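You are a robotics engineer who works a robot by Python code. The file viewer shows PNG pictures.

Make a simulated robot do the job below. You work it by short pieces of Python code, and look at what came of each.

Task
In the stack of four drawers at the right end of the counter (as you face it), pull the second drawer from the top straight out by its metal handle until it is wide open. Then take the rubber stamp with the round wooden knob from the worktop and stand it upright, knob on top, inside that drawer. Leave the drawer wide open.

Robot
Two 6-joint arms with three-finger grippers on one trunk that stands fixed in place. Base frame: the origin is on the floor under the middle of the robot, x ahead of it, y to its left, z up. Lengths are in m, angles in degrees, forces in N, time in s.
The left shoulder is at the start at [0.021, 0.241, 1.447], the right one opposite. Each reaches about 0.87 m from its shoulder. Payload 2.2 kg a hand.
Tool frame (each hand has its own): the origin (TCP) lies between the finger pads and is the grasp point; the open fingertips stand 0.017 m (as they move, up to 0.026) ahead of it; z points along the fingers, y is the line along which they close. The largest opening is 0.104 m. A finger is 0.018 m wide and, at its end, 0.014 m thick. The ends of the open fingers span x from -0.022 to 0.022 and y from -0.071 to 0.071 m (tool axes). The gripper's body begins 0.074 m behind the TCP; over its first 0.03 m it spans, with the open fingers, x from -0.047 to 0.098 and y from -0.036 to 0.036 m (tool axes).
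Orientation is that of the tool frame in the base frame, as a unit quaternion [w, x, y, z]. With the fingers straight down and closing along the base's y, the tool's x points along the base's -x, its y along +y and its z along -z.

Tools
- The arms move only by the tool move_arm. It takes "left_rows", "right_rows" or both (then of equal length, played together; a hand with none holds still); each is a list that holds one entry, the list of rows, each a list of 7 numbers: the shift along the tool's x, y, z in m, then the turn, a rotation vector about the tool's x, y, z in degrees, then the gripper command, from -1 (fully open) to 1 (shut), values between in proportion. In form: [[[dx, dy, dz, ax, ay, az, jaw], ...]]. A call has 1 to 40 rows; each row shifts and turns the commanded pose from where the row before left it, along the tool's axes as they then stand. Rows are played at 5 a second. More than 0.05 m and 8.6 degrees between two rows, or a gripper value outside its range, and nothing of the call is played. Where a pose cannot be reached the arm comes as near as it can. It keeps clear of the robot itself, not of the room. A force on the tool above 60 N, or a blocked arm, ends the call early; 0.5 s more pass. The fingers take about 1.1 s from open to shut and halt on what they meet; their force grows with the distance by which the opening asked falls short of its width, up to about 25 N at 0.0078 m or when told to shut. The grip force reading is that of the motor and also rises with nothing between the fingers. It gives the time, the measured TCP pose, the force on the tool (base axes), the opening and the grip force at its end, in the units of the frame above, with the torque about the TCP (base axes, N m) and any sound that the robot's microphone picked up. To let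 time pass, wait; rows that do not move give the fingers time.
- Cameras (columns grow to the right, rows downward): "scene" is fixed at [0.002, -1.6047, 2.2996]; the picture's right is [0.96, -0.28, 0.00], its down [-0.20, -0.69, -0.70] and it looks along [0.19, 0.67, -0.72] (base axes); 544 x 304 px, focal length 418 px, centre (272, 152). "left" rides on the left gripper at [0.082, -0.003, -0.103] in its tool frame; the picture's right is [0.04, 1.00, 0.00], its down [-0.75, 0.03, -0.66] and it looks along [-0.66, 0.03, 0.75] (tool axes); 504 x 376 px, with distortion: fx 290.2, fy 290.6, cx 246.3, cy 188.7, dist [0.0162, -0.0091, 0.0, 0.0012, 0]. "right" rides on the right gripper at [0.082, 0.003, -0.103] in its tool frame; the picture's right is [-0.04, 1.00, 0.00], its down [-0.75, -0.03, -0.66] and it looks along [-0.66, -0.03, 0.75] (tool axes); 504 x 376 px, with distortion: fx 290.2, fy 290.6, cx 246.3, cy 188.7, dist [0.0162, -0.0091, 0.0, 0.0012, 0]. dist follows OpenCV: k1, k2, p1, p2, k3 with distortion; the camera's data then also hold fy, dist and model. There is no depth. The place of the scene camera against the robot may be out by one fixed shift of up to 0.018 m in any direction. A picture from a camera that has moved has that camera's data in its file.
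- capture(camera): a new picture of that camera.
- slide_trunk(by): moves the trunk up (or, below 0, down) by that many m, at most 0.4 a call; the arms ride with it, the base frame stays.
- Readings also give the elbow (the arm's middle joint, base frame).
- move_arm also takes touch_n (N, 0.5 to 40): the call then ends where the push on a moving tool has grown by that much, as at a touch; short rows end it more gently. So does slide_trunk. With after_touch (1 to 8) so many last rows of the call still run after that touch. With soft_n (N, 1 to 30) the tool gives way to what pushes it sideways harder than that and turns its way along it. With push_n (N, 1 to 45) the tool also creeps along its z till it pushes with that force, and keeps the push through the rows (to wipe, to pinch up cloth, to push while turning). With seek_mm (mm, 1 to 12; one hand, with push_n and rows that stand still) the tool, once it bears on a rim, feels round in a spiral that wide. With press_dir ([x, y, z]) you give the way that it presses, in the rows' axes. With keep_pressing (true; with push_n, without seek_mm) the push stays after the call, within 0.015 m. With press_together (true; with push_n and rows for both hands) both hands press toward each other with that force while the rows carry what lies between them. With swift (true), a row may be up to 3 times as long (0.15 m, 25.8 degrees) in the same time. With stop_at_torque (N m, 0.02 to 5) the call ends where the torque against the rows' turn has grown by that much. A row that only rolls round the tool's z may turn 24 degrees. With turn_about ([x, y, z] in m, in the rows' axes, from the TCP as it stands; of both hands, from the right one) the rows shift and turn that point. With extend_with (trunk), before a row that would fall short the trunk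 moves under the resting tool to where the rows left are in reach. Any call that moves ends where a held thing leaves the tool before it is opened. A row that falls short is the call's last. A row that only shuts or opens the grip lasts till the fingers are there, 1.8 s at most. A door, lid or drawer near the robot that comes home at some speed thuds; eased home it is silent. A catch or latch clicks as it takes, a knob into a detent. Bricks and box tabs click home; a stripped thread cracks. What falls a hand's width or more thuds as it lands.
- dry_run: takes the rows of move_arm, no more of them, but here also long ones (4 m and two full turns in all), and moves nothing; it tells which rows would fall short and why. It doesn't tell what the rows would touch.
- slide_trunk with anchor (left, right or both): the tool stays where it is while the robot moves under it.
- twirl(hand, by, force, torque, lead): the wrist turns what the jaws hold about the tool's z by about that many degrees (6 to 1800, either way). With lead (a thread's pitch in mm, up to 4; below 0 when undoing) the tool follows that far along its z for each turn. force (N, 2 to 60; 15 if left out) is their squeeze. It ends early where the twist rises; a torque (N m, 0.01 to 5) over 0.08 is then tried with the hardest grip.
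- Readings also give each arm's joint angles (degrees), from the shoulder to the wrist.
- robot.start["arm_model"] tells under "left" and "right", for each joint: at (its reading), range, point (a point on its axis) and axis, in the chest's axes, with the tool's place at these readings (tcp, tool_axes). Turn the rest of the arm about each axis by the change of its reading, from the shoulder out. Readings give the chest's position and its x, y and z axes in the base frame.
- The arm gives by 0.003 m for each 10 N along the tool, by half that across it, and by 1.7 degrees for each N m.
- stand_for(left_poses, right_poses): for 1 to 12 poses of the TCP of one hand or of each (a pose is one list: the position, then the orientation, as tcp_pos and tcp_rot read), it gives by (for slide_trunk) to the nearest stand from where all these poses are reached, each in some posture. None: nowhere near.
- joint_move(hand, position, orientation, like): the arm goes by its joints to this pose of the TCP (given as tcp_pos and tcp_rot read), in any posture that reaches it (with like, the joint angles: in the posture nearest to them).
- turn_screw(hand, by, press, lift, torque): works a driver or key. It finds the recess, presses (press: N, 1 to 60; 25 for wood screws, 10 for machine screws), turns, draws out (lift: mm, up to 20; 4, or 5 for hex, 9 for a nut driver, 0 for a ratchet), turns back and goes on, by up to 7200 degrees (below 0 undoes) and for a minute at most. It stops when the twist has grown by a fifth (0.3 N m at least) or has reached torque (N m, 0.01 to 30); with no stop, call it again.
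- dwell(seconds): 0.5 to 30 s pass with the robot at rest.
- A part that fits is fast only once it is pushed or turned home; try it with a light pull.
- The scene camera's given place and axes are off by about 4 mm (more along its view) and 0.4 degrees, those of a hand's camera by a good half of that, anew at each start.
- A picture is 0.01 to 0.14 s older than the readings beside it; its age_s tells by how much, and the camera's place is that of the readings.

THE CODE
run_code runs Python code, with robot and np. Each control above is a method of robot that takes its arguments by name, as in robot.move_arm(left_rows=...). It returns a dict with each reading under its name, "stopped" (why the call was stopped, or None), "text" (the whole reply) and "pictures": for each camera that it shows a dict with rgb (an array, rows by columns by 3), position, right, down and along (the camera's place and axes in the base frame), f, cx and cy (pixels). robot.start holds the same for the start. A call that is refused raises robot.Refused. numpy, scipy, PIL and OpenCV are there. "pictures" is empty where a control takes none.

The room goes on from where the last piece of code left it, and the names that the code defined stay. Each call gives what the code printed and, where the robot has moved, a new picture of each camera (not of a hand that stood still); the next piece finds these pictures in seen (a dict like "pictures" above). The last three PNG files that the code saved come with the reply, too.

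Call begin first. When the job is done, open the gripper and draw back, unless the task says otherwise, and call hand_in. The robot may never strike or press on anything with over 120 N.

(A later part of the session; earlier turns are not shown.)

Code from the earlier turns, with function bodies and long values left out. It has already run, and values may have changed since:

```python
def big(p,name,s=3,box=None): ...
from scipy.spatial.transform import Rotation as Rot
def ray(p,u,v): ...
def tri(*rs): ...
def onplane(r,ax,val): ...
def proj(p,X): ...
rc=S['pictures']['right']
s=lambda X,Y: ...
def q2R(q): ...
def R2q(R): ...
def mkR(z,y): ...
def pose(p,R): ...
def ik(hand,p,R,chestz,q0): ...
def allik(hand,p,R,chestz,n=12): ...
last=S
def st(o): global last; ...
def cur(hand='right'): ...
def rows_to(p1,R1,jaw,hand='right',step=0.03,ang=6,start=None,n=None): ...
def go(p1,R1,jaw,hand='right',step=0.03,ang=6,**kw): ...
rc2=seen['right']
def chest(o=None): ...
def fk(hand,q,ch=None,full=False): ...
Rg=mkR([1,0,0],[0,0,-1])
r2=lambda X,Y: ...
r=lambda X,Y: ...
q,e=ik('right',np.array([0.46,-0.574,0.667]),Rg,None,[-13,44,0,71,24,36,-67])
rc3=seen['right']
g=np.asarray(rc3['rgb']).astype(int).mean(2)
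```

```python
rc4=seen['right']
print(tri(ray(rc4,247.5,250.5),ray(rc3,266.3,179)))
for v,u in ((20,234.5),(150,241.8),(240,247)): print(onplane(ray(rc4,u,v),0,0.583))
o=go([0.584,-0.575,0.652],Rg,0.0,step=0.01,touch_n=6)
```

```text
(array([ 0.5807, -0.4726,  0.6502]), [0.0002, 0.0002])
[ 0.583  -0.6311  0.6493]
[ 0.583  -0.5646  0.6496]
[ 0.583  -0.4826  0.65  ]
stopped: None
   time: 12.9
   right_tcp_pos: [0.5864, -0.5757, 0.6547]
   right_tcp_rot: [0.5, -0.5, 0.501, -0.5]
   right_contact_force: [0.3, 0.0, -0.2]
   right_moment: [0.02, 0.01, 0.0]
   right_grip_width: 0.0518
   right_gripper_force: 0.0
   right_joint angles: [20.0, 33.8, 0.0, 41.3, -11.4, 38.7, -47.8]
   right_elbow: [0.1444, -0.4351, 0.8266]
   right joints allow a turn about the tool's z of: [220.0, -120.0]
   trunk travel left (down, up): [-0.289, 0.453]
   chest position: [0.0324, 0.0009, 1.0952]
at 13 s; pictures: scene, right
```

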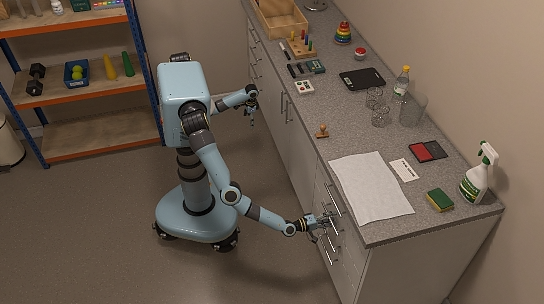

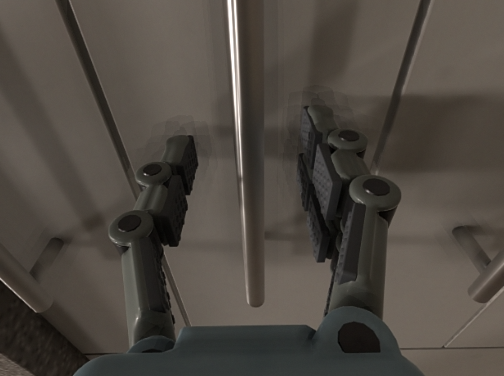

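```python
o=st(robot.move_arm(right_rows=[[[0,0.004,-0.002,0,0,0,0.0],[0,0,0,0,0,0,0.4],[0,0,0,0,0,0,0.6],[0,0,0,0,0,0,1],[0,0,0,0,0,0,1],[0,0,0,0,0,0,1],[0,0,0,0,0,0,1]]]))
```

```text
stopped: None
   time: 15.2
   right_tcp_pos: [0.5848, -0.5749, 0.6529]
   right_tcp_rot: [-0.5, 0.5, -0.5, 0.5]
   right_contact_force: [1.6, -0.6, 4.5]
   right_mean force: [1.02, -0.21, 2.81]
   right_moment: [-0.11, 0.0, -0.07]
   right_grip_width: 0.0
   right_gripper_force: 19.9
   right_joint angles: [20.0, 33.7, 0.0, 40.9, -11.3, 39.1, -48.2]
   right_elbow: [0.1427, -0.4332, 0.8224]
   right joints allow a turn about the tool's z of: [220.0, -120.0]
   trunk travel left (down, up): [-0.289, 0.453]
   chest position: [0.0322, 0.0011, 1.0953]
at 15 s; pictures: scene, right
```

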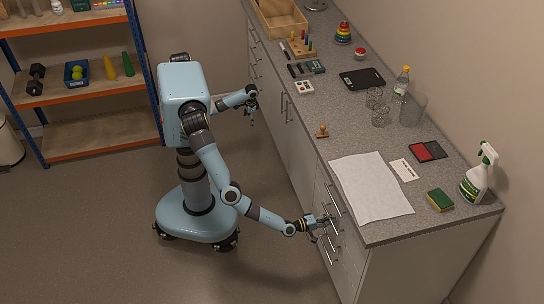

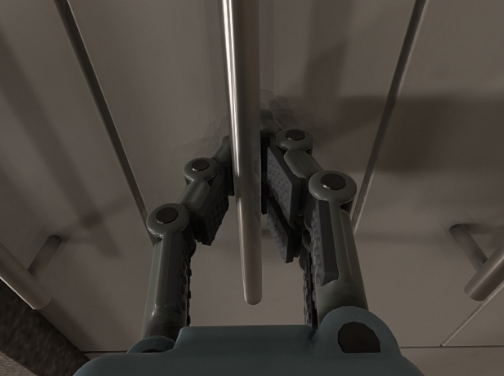

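```python
big(seen['right'],'r0.png',4,(130,60,390,320))
o=st(robot.move_arm(right_rows=[[[0,0,-0.005,0,0,0,1]]*8],soft_n=8))
```

```text
stopped: None
   time: 17.2
   right_tcp_pos: [0.5438, -0.5742, 0.6523]
   right_tcp_rot: [-0.499, 0.499, -0.5, 0.501]
   right_contact_force: [2.8, -0.2, 5.2]
   right_moment: [-0.07, 0.01, -0.05]
   right_grip_width: 0.0
   right_gripper_force: 19.3
   right_joint angles: [9.8, 36.3, 0.0, 51.8, -2.4, 36.2, -51.7]
   right_elbow: [0.0969, -0.4425, 0.82]
   right joints allow a turn about the tool's z of: [220.0, -120.0]
   trunk travel left (down, up): [-0.289, 0.453]
   chest position: [0.032, 0.0011, 1.0953]
at 17 s; pictures: scene, right, r0.png
```

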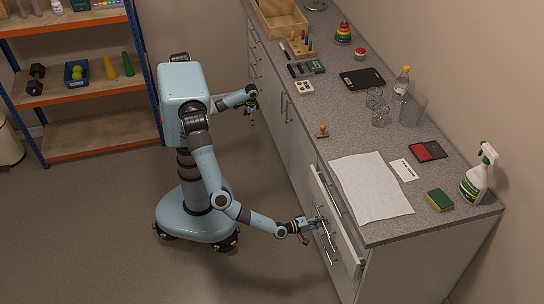

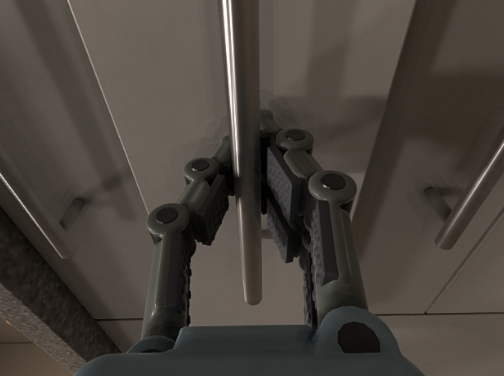

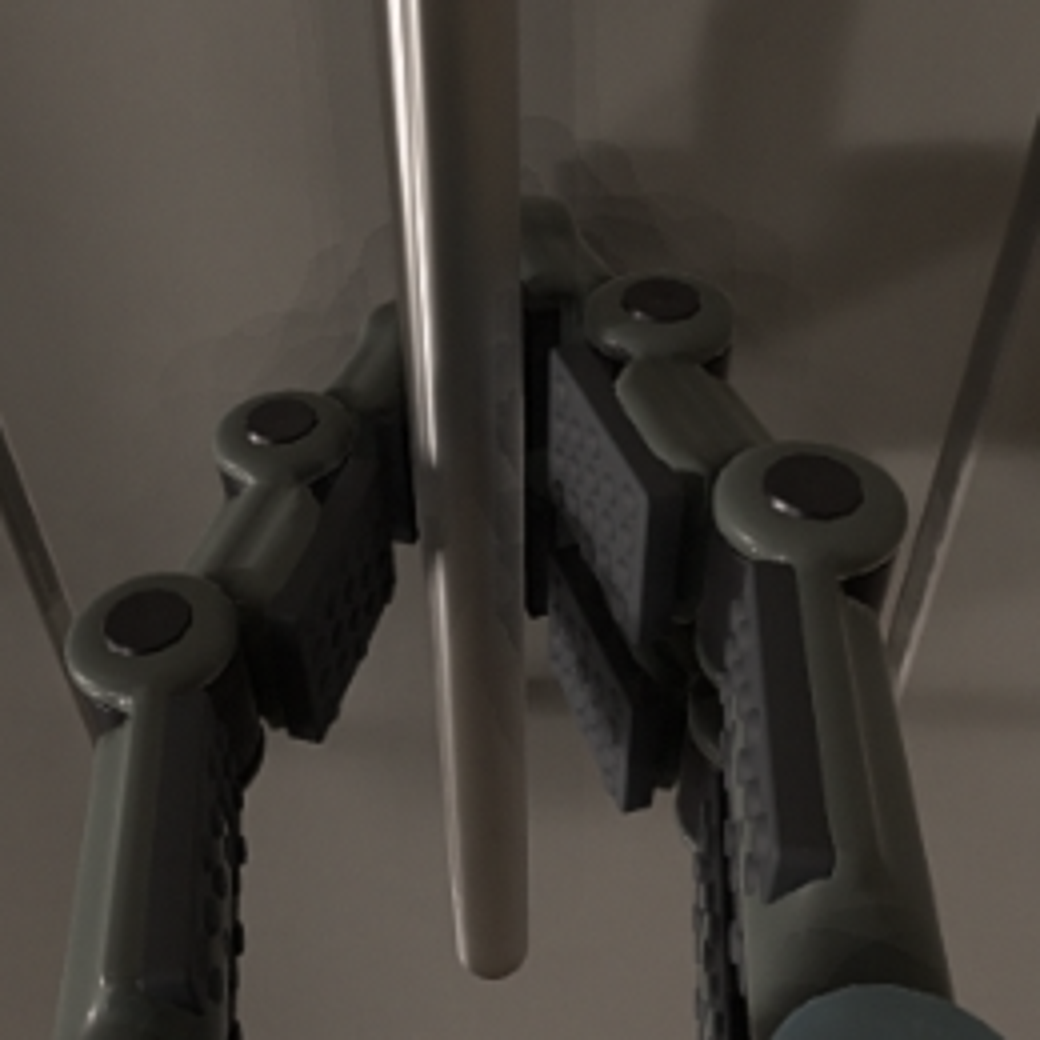

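```python
rw=[[0,0,-0.01,0,0,0,1]]*20
print(robot.dry_run(right_rows=[[[0,0,-0.01,0,0,0,1]]*40])['text'])
o=st(robot.move_arm(right_rows=[rw],soft_n=8,touch_n=12))
```

```text
every row is in reach
stopped: None
   time: 25.6
   right_tcp_pos: [0.3449, -0.5754, 0.6527]
   right_tcp_rot: [-0.5, 0.5, -0.5, 0.501]
   right_contact_force: [1.8, 0.2, 4.2]
   right_moment: [-0.05, -0.02, -0.02]
   right_grip_width: 0.0
   right_gripper_force: 19.4
   right_joint angles: [-29.7, 47.6, 0.0, 75.5, 36.9, 47.8, -75.6]
   right_elbow: [-0.0629, -0.4966, 0.8896]
   right joints allow a turn about the tool's z of: [240.0, -90.0]
   trunk travel left (down, up): [-0.289, 0.453]
   chest position: [0.032, 0.001, 1.0953]
at 26 s; pictures: scene, right
```

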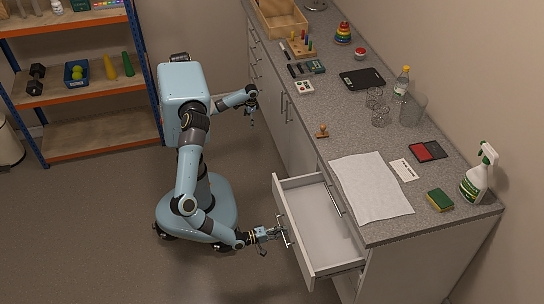

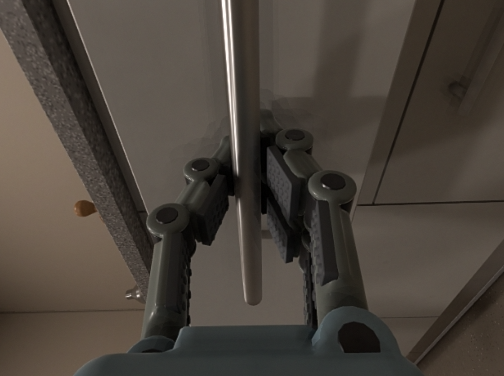

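```python
rw=[[0,0,-0.005,0,0,0,1]]*40
o=st(robot.move_arm(right_rows=[rw],soft_n=8,touch_n=8))
```

```text
stopped: None
   time: 34.1
   right_tcp_pos: [0.1447, -0.5754, 0.6529]
   right_tcp_rot: [-0.5, 0.501, -0.5, 0.5]
   right_contact_force: [1.7, 1.6, -0.1]
   right_moment: [-0.12, -0.04, 0.08]
   right_grip_width: 0.0
   right_gripper_force: 19.3
   right_joint angles: [-53.1, 46.0, 0.0, 73.1, 40.8, 72.7, -77.4]
   right_elbow: [-0.1384, -0.4867, 0.9458]
   right joints allow a turn about the tool's z of: [250.0, -90.0]
   trunk travel left (down, up): [-0.289, 0.453]
   chest position: [0.0323, 0.0009, 1.0952]
at 34 s; pictures: scene, right
```

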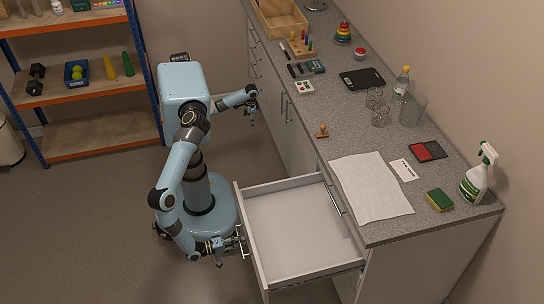

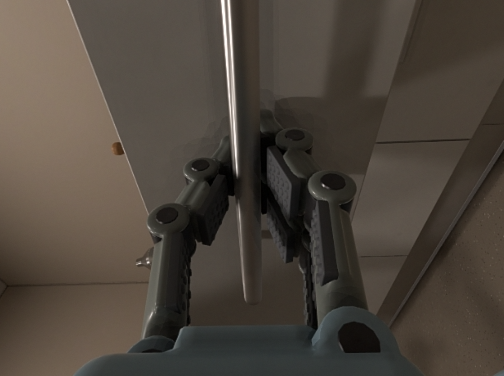

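```python
print(robot.dry_run(right_rows=[[[0,0,-0.01,0,0,0,1]]*15])['text'])
rw=[[0,0,-0.003,0,0,0,1]]*17
o=st(robot.move_arm(right_rows=[rw],soft_n=8,touch_n=7))
```

```text
every row is in reach
stopped: stopped in row 15 (right hand): the force on the tool changed by as much as was asked; the commanded pose now lies on the row's line, as far along as the tool got
   time: 37.4
   right_tcp_pos: [0.1097, -0.5754, 0.652]
   right_tcp_rot: [-0.5, 0.501, -0.5, 0.5]
   right_contact_force: [3.5, -0.5, 1.1]
   right_moment: [-0.03, -0.05, 0.01]
   right_grip_width: 0.0
   right_gripper_force: 19.6
   right_joint angles: [-54.8, 44.2, 0.0, 70.2, 39.1, 77.0, -76.0]
   right_elbow: [-0.1513, -0.481, 0.9524]
   right joints allow a turn about the tool's z of: [240.0, -90.0]
   trunk travel left (down, up): [-0.289, 0.453]
   chest position: [0.0324, 0.0009, 1.0952]
   stopped in row 15 (right hand): the force on the tool changed by as much as was asked; the commanded pose now lies on the row's line, as far along as the tool got
at 37 s; pictures: scene, right
```

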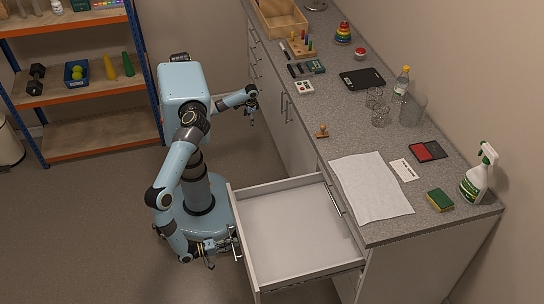

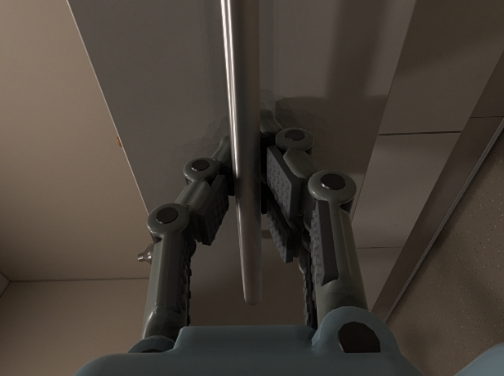

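```python
o=st(robot.move_arm(right_rows=[[[0,0,0,0,0,0,0.7],[0,0,0,0,0,0,0.4],[0,0,0,0,0,0,0.0],[0,0,0,0,0,0,0.0]]]))
o=st(robot.move_arm(right_rows=[[[0,0,-0.01,0,0,0,0.0]]*7],touch_n=6))
big(robot.capture(camera='scene')['pictures']['scene'],'s.png',4,(130,100,400,304))
```

```text
stopped: None
   time: 39.8
   right_tcp_pos: [0.11, -0.5757, 0.6518]
   right_tcp_rot: [-0.499, 0.502, -0.5, 0.498]
   right_contact_force: [-0.5, -0.3, 0.1]
   right_mean force: [-0.16, 0.01, 0.19]
   right_moment: [0.0, 0.02, -0.04]
   right_grip_width: 0.0516
   right_gripper_force: 0.1
   right_joint angles: [-54.9, 44.3, 0.0, 70.3, 39.2, 76.9, -76.0]
   right_elbow: [-0.1521, -0.4825, 0.952]
   right joints allow a turn about the tool's z of: [240.0, -90.0]
   trunk travel left (down, up): [-0.289, 0.453]
   chest position: [0.0321, 0.0008, 1.0952]
stopped: None
   time: 43.1
   right_tcp_pos: [0.0403, -0.5745, 0.6549]
   right_tcp_rot: [-0.499, 0.502, -0.5, 0.498]
   right_contact_force: [-1.0, -1.1, 0.0]
   right_moment: [-0.01, 0.0, 0.04]
   right_grip_width: 0.0516
   right_gripper_force: 0.1
   right_joint angles: [-56.9, 40.2, 0.0, 62.5, 35.5, 86.0, -72.7]
   right_elbow: [-0.1706, -0.463, 0.9529]
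   right joints allow a turn about the tool's z of: [240.0, -100.0]
   trunk travel left (down, up): [-0.289, 0.453]
   chest position: [0.0321, 0.0008, 1.0952]
at 43 s; pictures: scene, right, s.png
```

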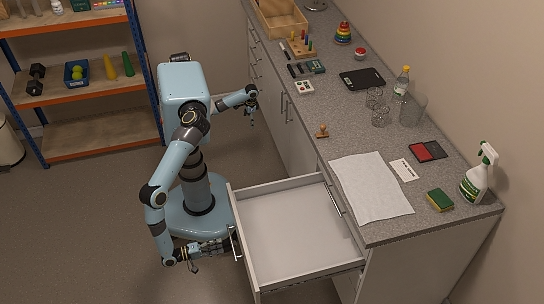

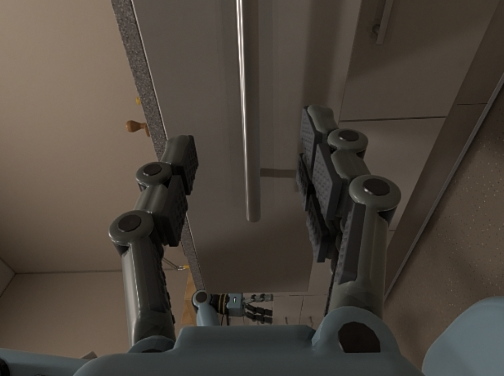

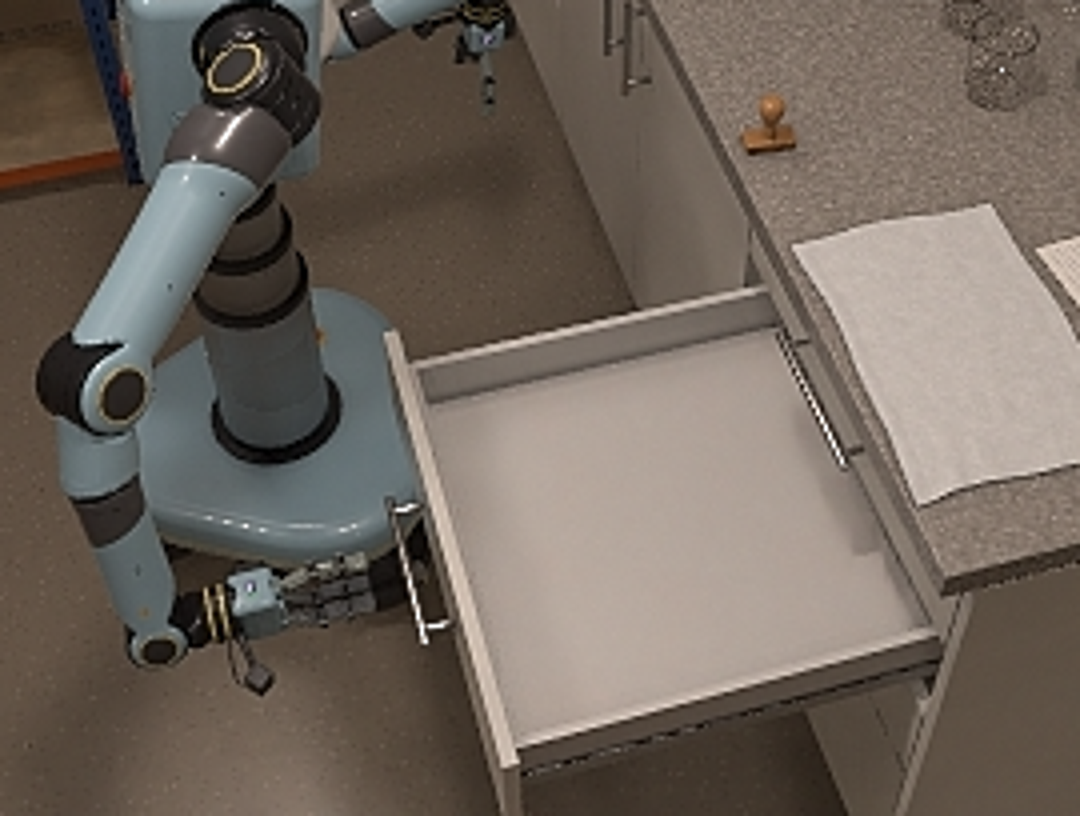

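```python
o=st(robot.slide_trunk(by=0.13,touch_n=6))
if o['stopped'] is None:
    o=st(robot.slide_trunk(by=0.22))
print(o['left_tcp_pos'])
```

```text
stopped: None
   time: 51.7
   right_tcp_pos: [0.039, -0.5747, 0.7814]
   right_tcp_rot: [-0.499, 0.502, -0.5, 0.498]
   right_contact_force: [-0.3, -0.2, -0.5]
   right_moment: [0.01, -0.02, -0.02]
   right_grip_width: 0.0516
   right_gripper_force: 0.0
   right_joint angles: [-61.1, 41.4, 0.0, 64.9, 36.5, 83.3, -73.6]
   right_elbow: [-0.1859, -0.4697, 1.0832]
   trunk travel left (down, up): [-0.419, 0.323]
   chest position: [0.0126, 0.0004, 1.2239]
stopped: None
   time: 54.9
   right_tcp_pos: [0.0397, -0.576, 1.003]
   right_tcp_rot: [-0.5, 0.5, -0.5, 0.5]
   right_contact_force: [0.9, 0.3, 0.4]
   right_moment: [0.03, 0.01, 0.0]
   right_grip_width: 0.0516
   right_gripper_force: 0.0
   right_joint angles: [-62.7, 41.8, 0.0, 65.6, 36.6, 81.8, -73.9]
   right_elbow: [-0.1912, -0.4706, 1.2994]
   trunk travel left (down, up): [-0.639, 0.103]
   chest position: [0.0004, -0.0002, 1.4453]
[0.3925, 0.2533, 0.9697]
at 55 s; pictures: scene, right, left
```

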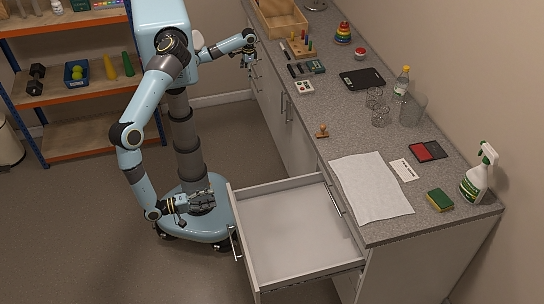

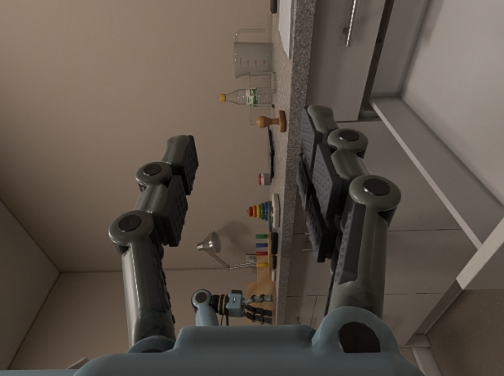

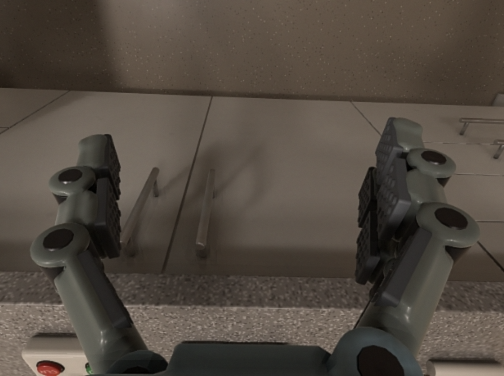

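```python
rc5=seen['right'];sc5=seen['scene']
big(rc5,'r.png',12,(240,90,310,150)); big(sc5,'s.png',16,(300,110,345,150))
Rd=mkR([0,0,-1],[0,1,0])
for p in ([0.64,-0.275,0.97],[0.64,-0.275,1.08],[0.5,-0.275,1.08],[0.38,-0.55,0.66],[0.38,-0.55,0.85],[0.45,-0.5,0.66]):
    print(p,robot.stand_for(right_poses=[pose(p,Rd)])['by'],[q.round(0) for q in allik('right',p,Rd,None,5)])
```

```text
[0.64, -0.275, 0.97] -0.2 []
[0.64, -0.275, 1.08] -0.1 [array([ 57.,   3.,   0.,  41.,   2., -97.,  -2.])]
[0.5, -0.275, 1.08] 0.1 []
[0.38, -0.55, 0.66] -0.3 []
[0.38, -0.55, 0.85] -0.2 [array([ 11.,  35.,   0.,  57.,  36., -74., -19.]), array([  11.,   35.,    0.,   57., -144.,   74.,  161.])]
[0.45, -0.5, 0.66] -0.4 []
at 55 s; pictures: scene, r.png, s.png
```

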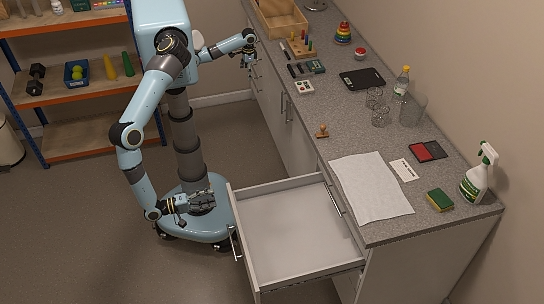

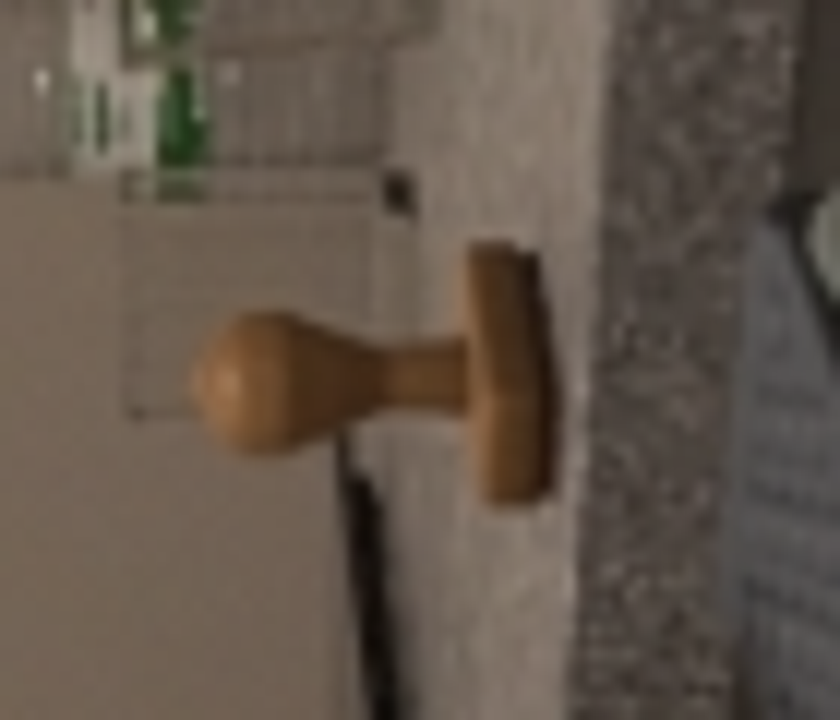

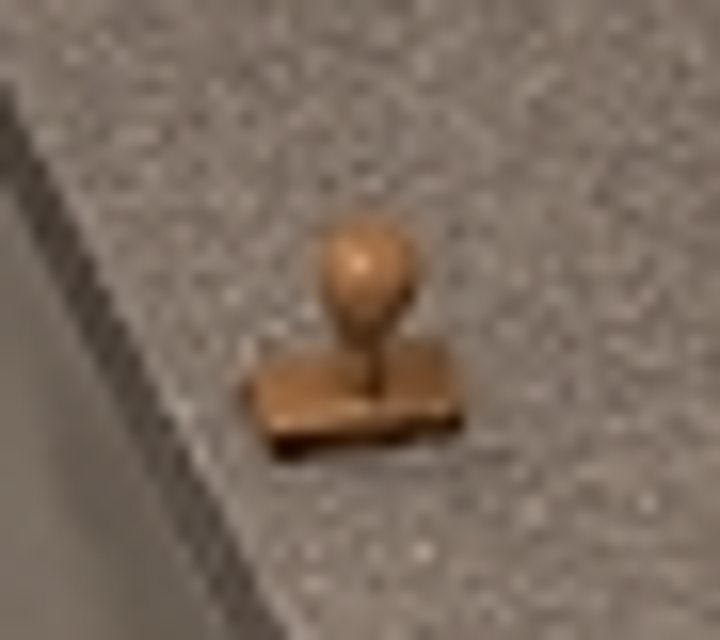

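```python
kr5=ray(rc5,240+265/12-.5,90+384/12-.5)
print(tri(kr5,ray(sc5,300+368/16-.5,110+268/16-.5)))
def chm(dz):
    a=np.interp(-dz,[0,0.22,0.35],[0.0025,0.055,0.127]);x=np.interp(-dz,[0,0.22,0.35],[0.001,0.0126,0.033])
    return np.array([x,0,1.447+dz]),Rot.from_rotvec([0,a,0]).as_matrix()
path=[[0.64,-0.275,0.97],[0.64,-0.275,1.05],[0.6,-0.35,1.05],[0.55,-0.42,1.05],[0.48,-0.5,1.05],[0.4,-0.55,1.05],[0.38,-0.55,0.95],[0.38,-0.55,0.85],[0.38,-0.55,0.75],[0.38,-0.55,0.65]]
for dz in (-0.1,-0.15,-0.2,-0.35):
    q=np.array([57,3,0,41,2,-97,-2.]);print(dz)
    for p in path:
        q,e=ik('right',np.array(p),Rd,chm(dz),q);print('  ',p,q.round(0),round(e,3),fk('right',q,chm(dz),True)[2][3].round(2))
```

```text
(array([ 0.6387, -0.2757,  0.9744]), [0.0062, 0.0062])
-0.1
   [0.64, -0.275, 0.97] [ 56.   3.   0.  43.   2. -97.  -2.] 0.0 [ 0.32 -0.26  1.17]
   [0.64, -0.275, 1.05] [  59.    3.    0.   51.    2. -109.   -2.] 0.0 [ 0.33 -0.26  1.19]
   [0.6, -0.35, 1.05] [  52.   12.    0.   64.    9. -115.   -6.] 0.0 [ 0.3  -0.31  1.16]
   [0.55, -0.42, 1.05] [  44.   23.    0.   73.   20. -115.   -7.] 0.017 [ 0.26 -0.38  1.14]
   [0.48, -0.5, 1.05] [  32.   41.    0.   85.   40. -115.   -3.] 0.009 [ 0.18 -0.47  1.14]
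   [0.4, -0.55, 1.05] [  13.   63.    0.   95.   64. -104.    4.] 0.0 [ 0.09 -0.55  1.2 ]
   [0.38, -0.55, 0.95] [  3.  58.   0.  91.  58. -93.   1.] 0.0 [ 0.06 -0.53  1.16]
   [0.38, -0.55, 0.85] [  5.  45.   0.  79.  45. -86.  -8.] 0.0 [ 0.07 -0.48  1.11]
   [0.38, -0.55, 0.75] [ 11.  35.   0.  58.  36. -74. -19.] 0.0 [ 0.1  -0.44  1.08]
   [0.38, -0.55, 0.65] [ 32.  27.   0.  11.  32. -48. -37.] 0.011 [ 0.21 -0.4   1.1 ]
-0.15
   [0.64, -0.275, 0.97] [  57.    3.    0.   50.    2. -106.   -2.] 0.0 [ 0.33 -0.26  1.13]
   [0.64, -0.275, 1.05] [  63.    4.    0.   54.    2. -115.   -2.] 0.002 [ 0.34 -0.26  1.16]
   [0.6, -0.35, 1.05] [  59.   12.    0.   59.    8. -115.   -7.] 0.028 [ 0.32 -0.32  1.14]
   [0.55, -0.42, 1.05] [  48.   25.    0.   72.   21. -115.   -8.] 0.048 [ 0.27 -0.39  1.1 ]
   [0.48, -0.5, 1.05] [  32.   47.    0.   91.   49. -115.    1.] 0.031 [ 0.17 -0.49  1.11]
   [0.4, -0.55, 1.05] [  18.   67.    0.   97.   69. -108.    6.] 0.0 [ 0.09 -0.56  1.17]
   [0.38, -0.55, 0.95] [  3.  65.   0.  96.  66. -94.   6.] 0.0 [ 0.06 -0.55  1.15]
   [0.38, -0.55, 0.85] [  4.  52.   0.  86.  52. -89.  -3.] 0.0 [ 0.07 -0.51  1.08]
   [0.38, -0.55, 0.75] [  8.  40.   0.  70.  41. -80. -13.] 0.0 [ 0.08 -0.46  1.04]
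   [0.38, -0.55, 0.65] [ 18.  31.   0.  42.  33. -64. -25.] 0.0 [ 0.14 -0.42  1.02]
-0.2
   [0.64, -0.275, 0.97] [  60.    4.    0.   55.    2. -113.   -2.] 0.0 [ 0.34 -0.26  1.09]
   [0.64, -0.275, 1.05] [  72.    3.    0.   46.    1. -115.   -3.] 0.022 [ 0.36 -0.26  1.15]
   [0.6, -0.35, 1.05] [  70.   12.    0.   48.    6. -115.   -9.] 0.051 [ 0.35 -0.31  1.14]
   [0.55, -0.42, 1.05] [  56.   24.    0.   66.   19. -115.  -10.] 0.077 [ 0.3  -0.38  1.09]
   [0.48, -0.5, 1.05] [  32.   54.    0.   96.   58. -115.    6.] 0.049 [ 0.16 -0.52  1.09]
   [0.4, -0.55, 1.05] [  25.   68.    0.   97.   71. -114.    8.] 0.0 [ 0.11 -0.56  1.14]
   [0.38, -0.55, 0.95] [  4.  74.   0.  99.  74. -93.   9.] 0.0 [ 0.06 -0.57  1.15]
   [0.38, -0.55, 0.85] [  3.  59.   0.  92.  59. -91.   2.] 0.0 [ 0.06 -0.54  1.07]
   [0.38, -0.55, 0.75] [  5.  46.   0.  80.  46. -85.  -7.] 0.0 [ 0.07 -0.49  1.01]
   [0.38, -0.55, 0.65] [ 12.  36.   0.  59.  37. -74. -18.] 0.0 [ 0.1  -0.44  0.97]
-0.35
   [0.64, -0.275, 0.97] [  92.    3.    0.   26.    0. -115.   -3.] 0.052 [ 0.4  -0.26  1.1 ]
   [0.64, -0.275, 1.05] [ 112.    3.    0.    2.   -1. -111.   -3.] 0.041 [ 0.38 -0.26  1.21]
   [0.6, -0.35, 1.05] [ 112.   11.    0.    2.   -3. -114.  -11.] 0.065 [ 0.37 -0.31  1.21]
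   [0.55, -0.42, 1.05] [ 113.   19.    0.    2.   -5. -115.  -20.] 0.089 [ 0.36 -0.35  1.21]
   [0.48, -0.5, 1.05] [ 115.   30.    0.    2.   -9. -115.  -31.] 0.115 [ 0.33 -0.41  1.21]
   [0.4, -0.55, 1.05] [ 117.   40.    0.    2.  -13. -115.  -42.] 0.148 [ 0.29 -0.46  1.21]
   [0.38, -0.55, 0.95] [ 105.   43.    0.    2.   -5. -115.  -43.] 0.17 [ 0.3  -0.48  1.16]
   [0.38, -0.55, 0.85] [  89.   43.    0.    2.    5. -105.  -43.] 0.171 [ 0.3  -0.48  1.09]
   [0.38, -0.55, 0.75] [ 75.  41.   0.   2.  15. -93. -43.] 0.157 [ 0.3  -0.47  1.03]
   [0.38, -0.55, 0.65] [ 63.  38.   0.   2.  23. -79. -43.] 0.128 [ 0.29 -0.45  0.97]
at 55 s; pictures: none, as the robot has not moved
```

```python
p=np.array([0.40,-0.53,1.12])
q,e=ik('right',p,Rd,None,[5,60,0,95,60,-95,0]);print(q,e)
o=st(robot.joint_move(hand='right',position=p.tolist(),orientation=R2q(Rd),like=[float(v) for v in q]))
print(robot.dry_run(right_rows=[rows_to([0.60,-0.276,1.10],Rd,-1)])['text'])
```

```text
[  11.9728   56.7986    0.       95.1233   57.8046 -104.6328    4.4345] 3.1358497130546237e-10
stopped: None
   time: 59.3
   right_tcp_pos: [0.4001, -0.5297, 1.1191]
   right_tcp_rot: [0.001, 0.002, 1.0, -0.001]
   right_contact_force: [-0.4, 0.1, 0.8]
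   right_moment: [-0.04, 0.03, -0.02]
   right_grip_width: 0.0516
   right_gripper_force: 0.1
   right_joint angles: [11.7, 57.0, 0.0, 95.3, 58.0, -104.3, 4.8]
   right_elbow: [0.0892, -0.5278, 1.2703]
   trunk travel left (down, up): [-0.639, 0.103]
   chest position: [0.0008, -0.0001, 1.4454]
right hand would fall short: row 4, 5, 6, 7, 8 (row 4: joint 5 at its end (1 is at the shoulder); short by 0.03 m and 0.0 degrees; another posture of the arm reaches the last pose; with extend_with the robot looks for a place from which the rows are in reach)
at 59 s; pictures: scene, right
```

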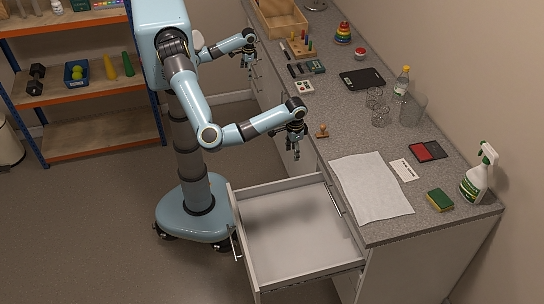

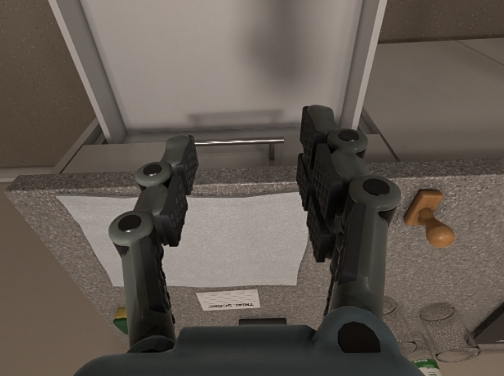

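```python
rc6=seen['right'];big(rc6,'r.png',10,(390,175,470,260))
print(tri(kr5,ray(rc6,440.5,235)))
w1=np.array([0.58,-0.50,1.07]);w2=np.array([0.60,-0.276,1.08])
rw=rows_to(w1,Rd,-0.3)+rows_to(w2,Rd,-0.3,start=(w1,Rd))
print(robot.dry_run(right_rows=[rw])['text'])
```

```text
(array([ 0.6261, -0.2859,  0.9721]), [0.0022, 0.0022])
every row is in reach
at 59 s; pictures: scene, r.png
```

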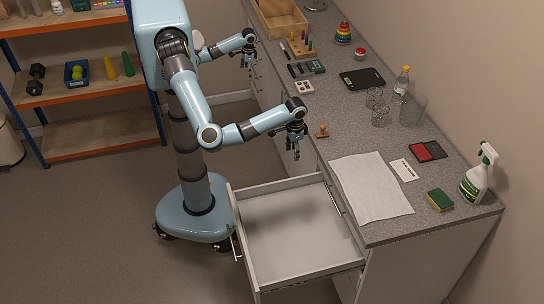

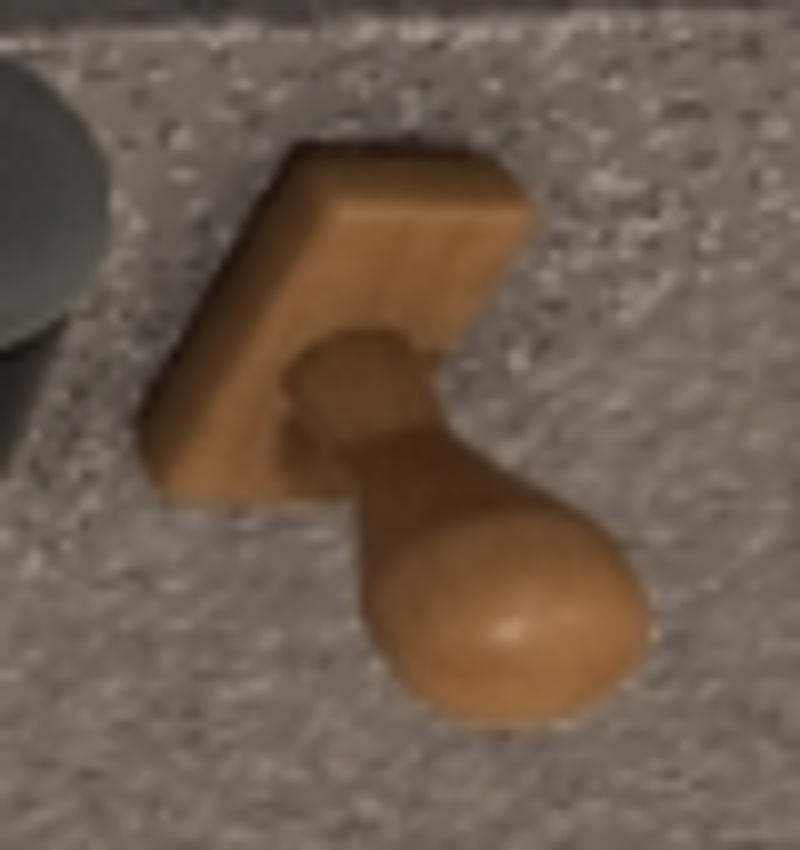

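```python
w2=np.array([0.60,-0.283,1.07])
rw=rows_to(w1,Rd,-0.3,step=0.025)+rows_to(w2,Rd,-0.3,start=(w1,Rd),step=0.025)
o=st(robot.move_arm(right_rows=[rw+[[0,0,0,0,0,0,-0.3]]*2]))
rc7=robot.capture(camera='right')['pictures']['right'];big(rc7,'r.png',2.5)
```

```text
stopped: None
   time: 63.4
   right_tcp_pos: [0.5966, -0.2812, 1.07]
   right_tcp_rot: [-0.001, -0.002, 1.0, 0.001]
   right_contact_force: [-0.7, -1.0, 0.1]
   right_mean force: [0.13, 0.53, 0.03]
   right_moment: [-0.03, 0.03, 0.0]
   right_grip_width: 0.0676
   right_gripper_force: 0.1
   right_joint angles: [45.1, 4.4, 0.0, 60.7, 3.2, -105.7, -2.5]
   right_elbow: [0.2851, -0.2668, 1.2263]
   right joints allow a turn about the tool's z of: [170.0, -170.0]
   trunk travel left (down, up): [-0.639, 0.103]
   chest position: [0.0009, -0.0004, 1.4454]
at 63 s; pictures: scene, right, r.png
```

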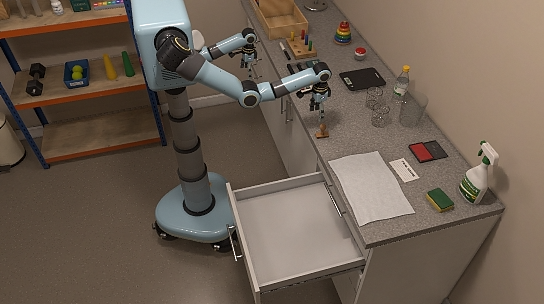

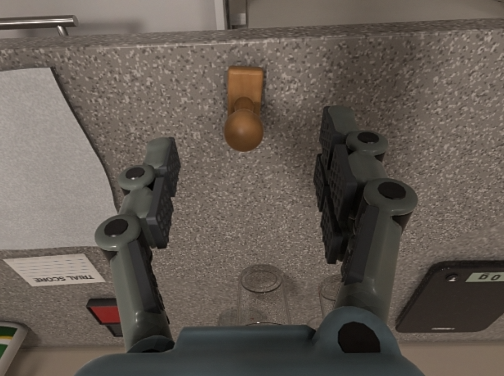

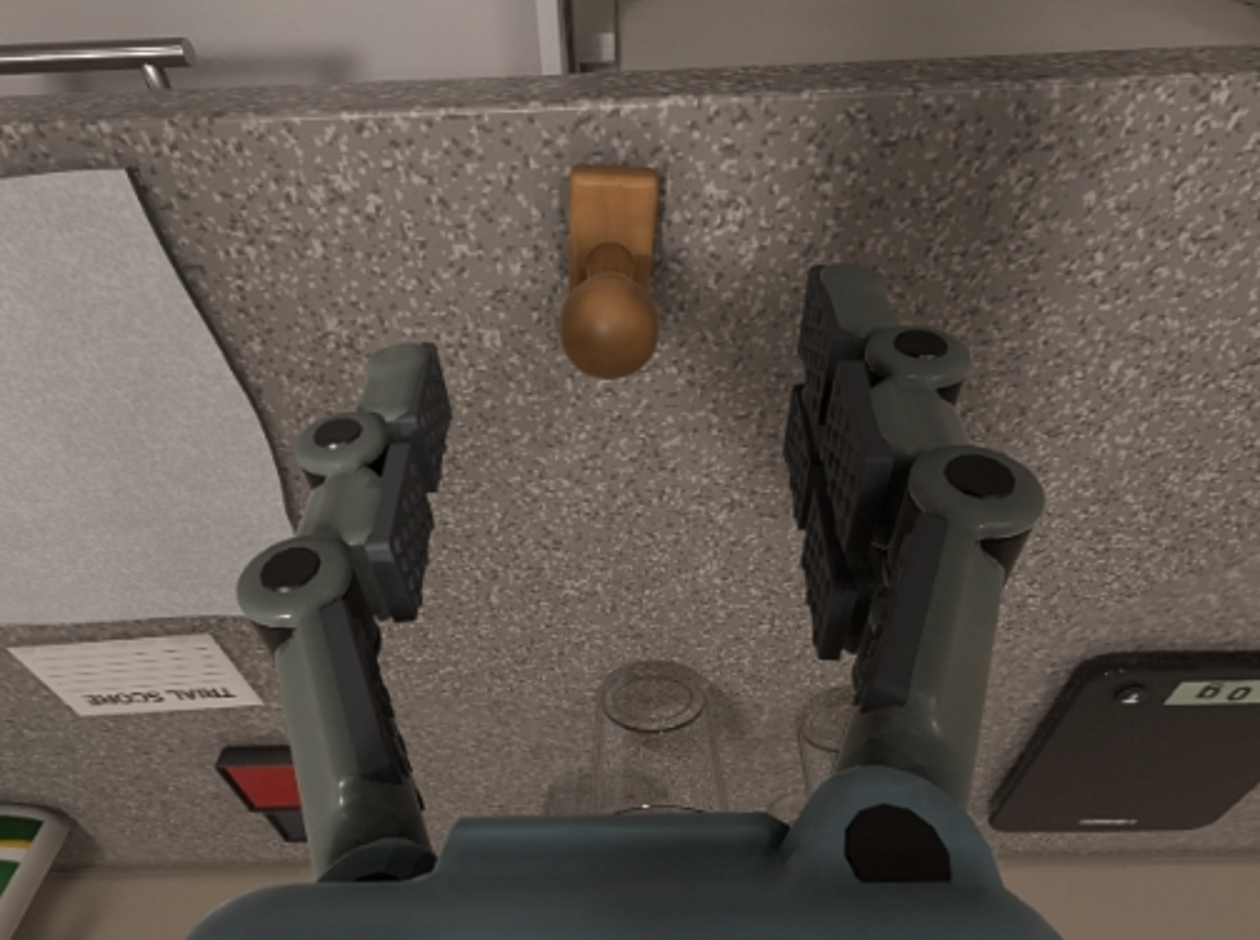

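```python
r7=lambda X,Y:ray(rc7,X/2.5-0.5,Y/2.5-0.5)
r6=lambda X,Y:ray(rc6,390+X/10-0.5,175+Y/10-0.5)
K,e=tri(r7(609,328),r6(508,610));print(K,e,'dia',97/2.5/290.2*((K-rc7['position'])@rc7['along']))
print(tri(r7(609,328),r6(508,610),kr5))
print(tri(r7(573,181),r6(330,210)),tri(r7(657,181),r6(536,212)))
print(tri(r7(129,168),ray(rc,736/2.5-.5,489/2.5-.5)))
o=st(robot.slide_trunk(by=-0.08,anchor='right'))
print(o['left_tcp_pos'])
```

```text
[ 0.6284 -0.2837  0.9724] [0.0015, 0.0015] dia 0.03013185831987145
(array([ 0.6294, -0.2843,  0.9715]), [0.0008, 0.0024, 0.0019])
(array([ 0.6002, -0.295 ,  0.9246]), [0.0013, 0.0013]) (array([ 0.6014, -0.267 ,  0.9247]), [0.0011, 0.0011])
(array([ 0.5962, -0.4501,  0.9132]), [0.0005, 0.0005])
stopped: None
   time: 65.0
   right_tcp_pos: [0.5993, -0.2827, 1.0703]
   right_tcp_rot: [-0.001, -0.002, 1.0, 0.001]
   right_contact_force: [0.1, 0.1, -0.1]
   right_moment: [0.0, 0.0, 0.01]
   right_grip_width: 0.0676
   right_gripper_force: 0.2
   right_joint angles: [48.4, 4.6, 0.0, 66.0, 3.4, -114.0, -2.3]
   right_elbow: [0.2947, -0.2707, 1.183]
   right hand out of reach, approached as far as the arm can: row 1
   trunk travel left (down, up): [-0.579, 0.163]
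   chest position: [0.0028, 0.0002, 1.3881]
[0.3946, 0.252, 0.9098]
at 65 s; pictures: scene, left
```

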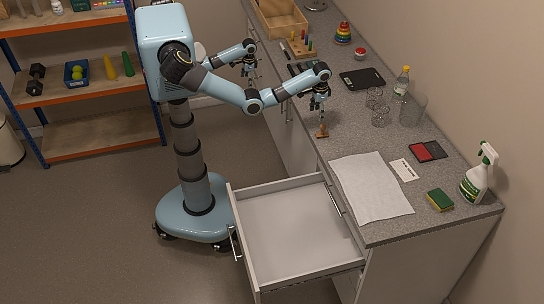

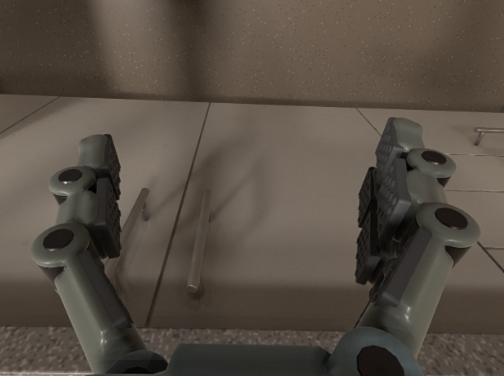

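```python
print(robot.dry_run(right_rows=[rows_to([0.629,-0.284,0.974],Rd,-0.3)])['text'])
print(ik('right',np.array([0.629,-0.284,0.974]),Rd,None,last['right_joint angles']))
o=st(robot.move_arm(right_rows=[rows_to([0.629,-0.284,1.025],Rd,-0.3,step=0.012)+[[0,0,0,0,0,0,-0.3]]*3]))
rc8=robot.capture(camera='right')['pictures']['right'];big(rc8,'r.png',2.5)
print(proj(rc8,[0.629,-0.284,0.972])*2.5)
```

```text
every row is in reach
(array([ 52.6575,   4.0963,   0.    ,  40.0696,   2.5118, -92.4412,  -3.1224]), np.float64(1.6443665846405739e-09))
stopped: None
   time: 66.9
   right_tcp_pos: [0.6275, -0.2821, 1.0246]
   right_tcp_rot: [0.0, 0.002, 1.0, 0.001]
   right_contact_force: [0.1, -0.7, -0.7]
   right_mean force: [0.44, -0.35, -0.06]
   right_moment: [0.0, 0.04, -0.02]
   right_grip_width: 0.0676
   right_gripper_force: 0.0
   right_joint angles: [52.5, 4.2, 0.0, 49.7, 2.7, -101.9, -2.6]
   right_elbow: [0.3119, -0.2629, 1.2018]
   right joints allow a turn about the tool's z of: [170.0, -170.0]
   trunk travel left (down, up): [-0.579, 0.163]
   chest position: [0.003, 0.0002, 1.388]
[608.0683 308.947 ]
at 67 s; pictures: scene, right, r.png
```

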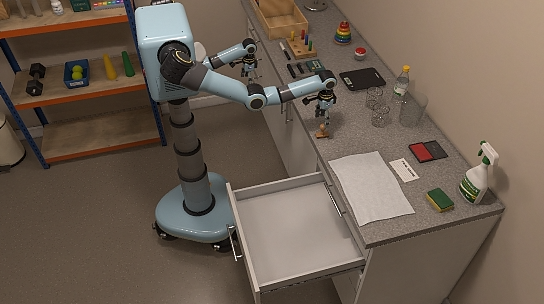

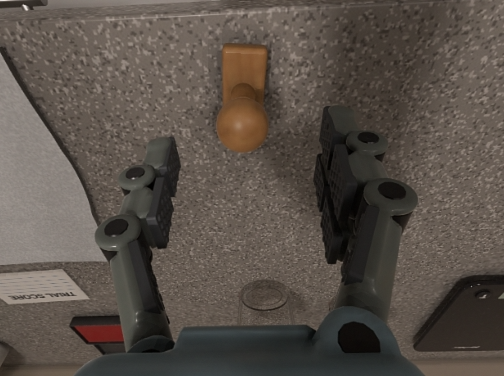

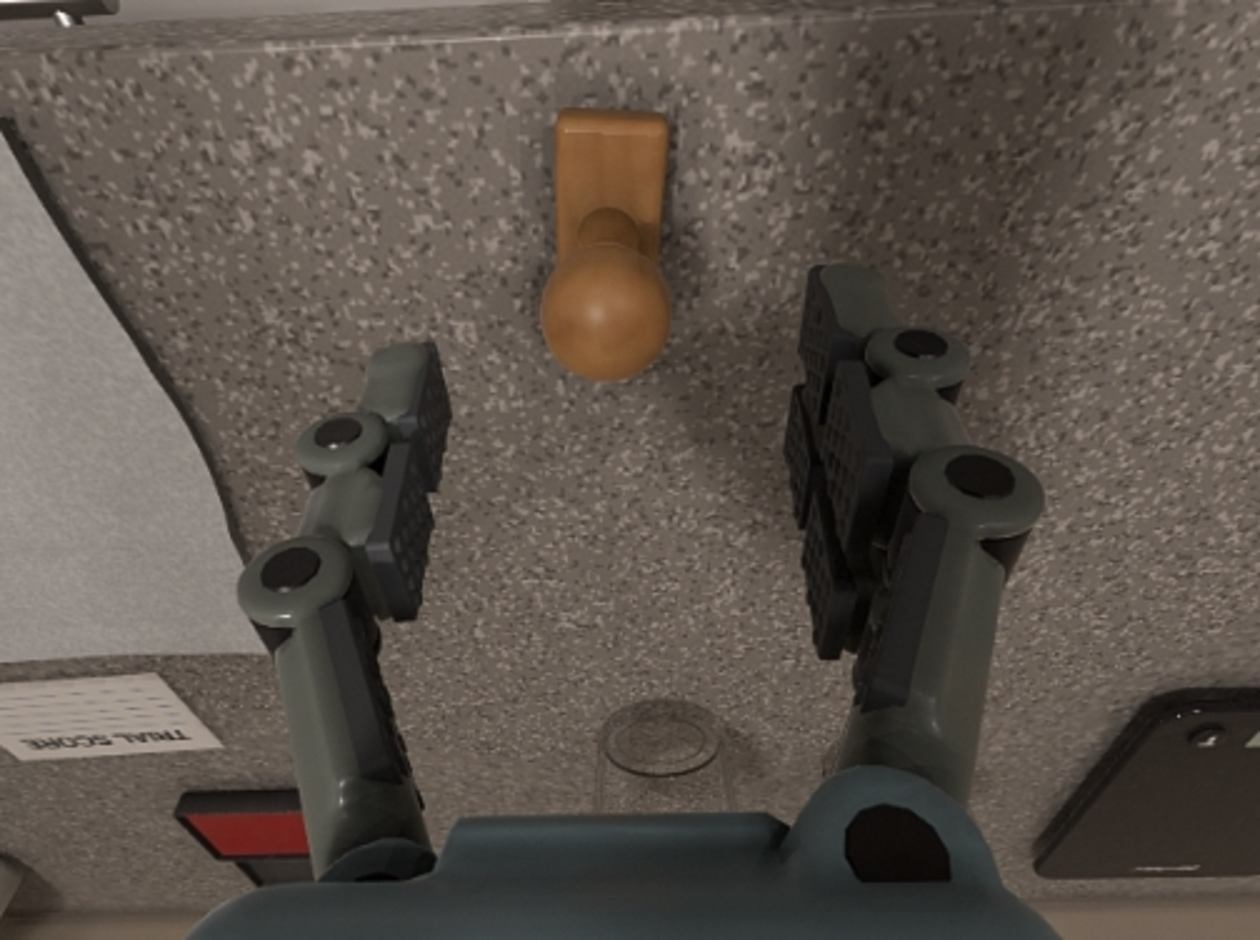

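```python
o=go([0.630,-0.284,0.978],Rd,-0.3,step=0.008,touch_n=4)
rc9=robot.capture(camera='right')['pictures']['right'];big(rc9,'r.png',2.5)
print(proj(rc9,[0.629,-0.284,0.972])*2.5)
```

```text
stopped: None
   time: 69.2
   right_tcp_pos: [0.6292, -0.2852, 0.9769]
   right_tcp_rot: [-0.001, -0.002, 1.0, 0.001]
   right_contact_force: [0.7, 0.1, -0.6]
   right_moment: [-0.01, -0.01, 0.04]
   right_grip_width: 0.0676
   right_gripper_force: 0.2
   right_joint angles: [52.9, 4.3, 0.0, 40.4, 2.7, -93.1, -3.6]
   right_elbow: [0.309, -0.2674, 1.2011]
   right joints allow a turn about the tool's z of: [170.0, -160.0]
   trunk travel left (down, up): [-0.579, 0.163]
   chest position: [0.0029, 0.0001, 1.388]
[621.8153 417.811 ]
at 69 s; pictures: scene, right, r.png
```

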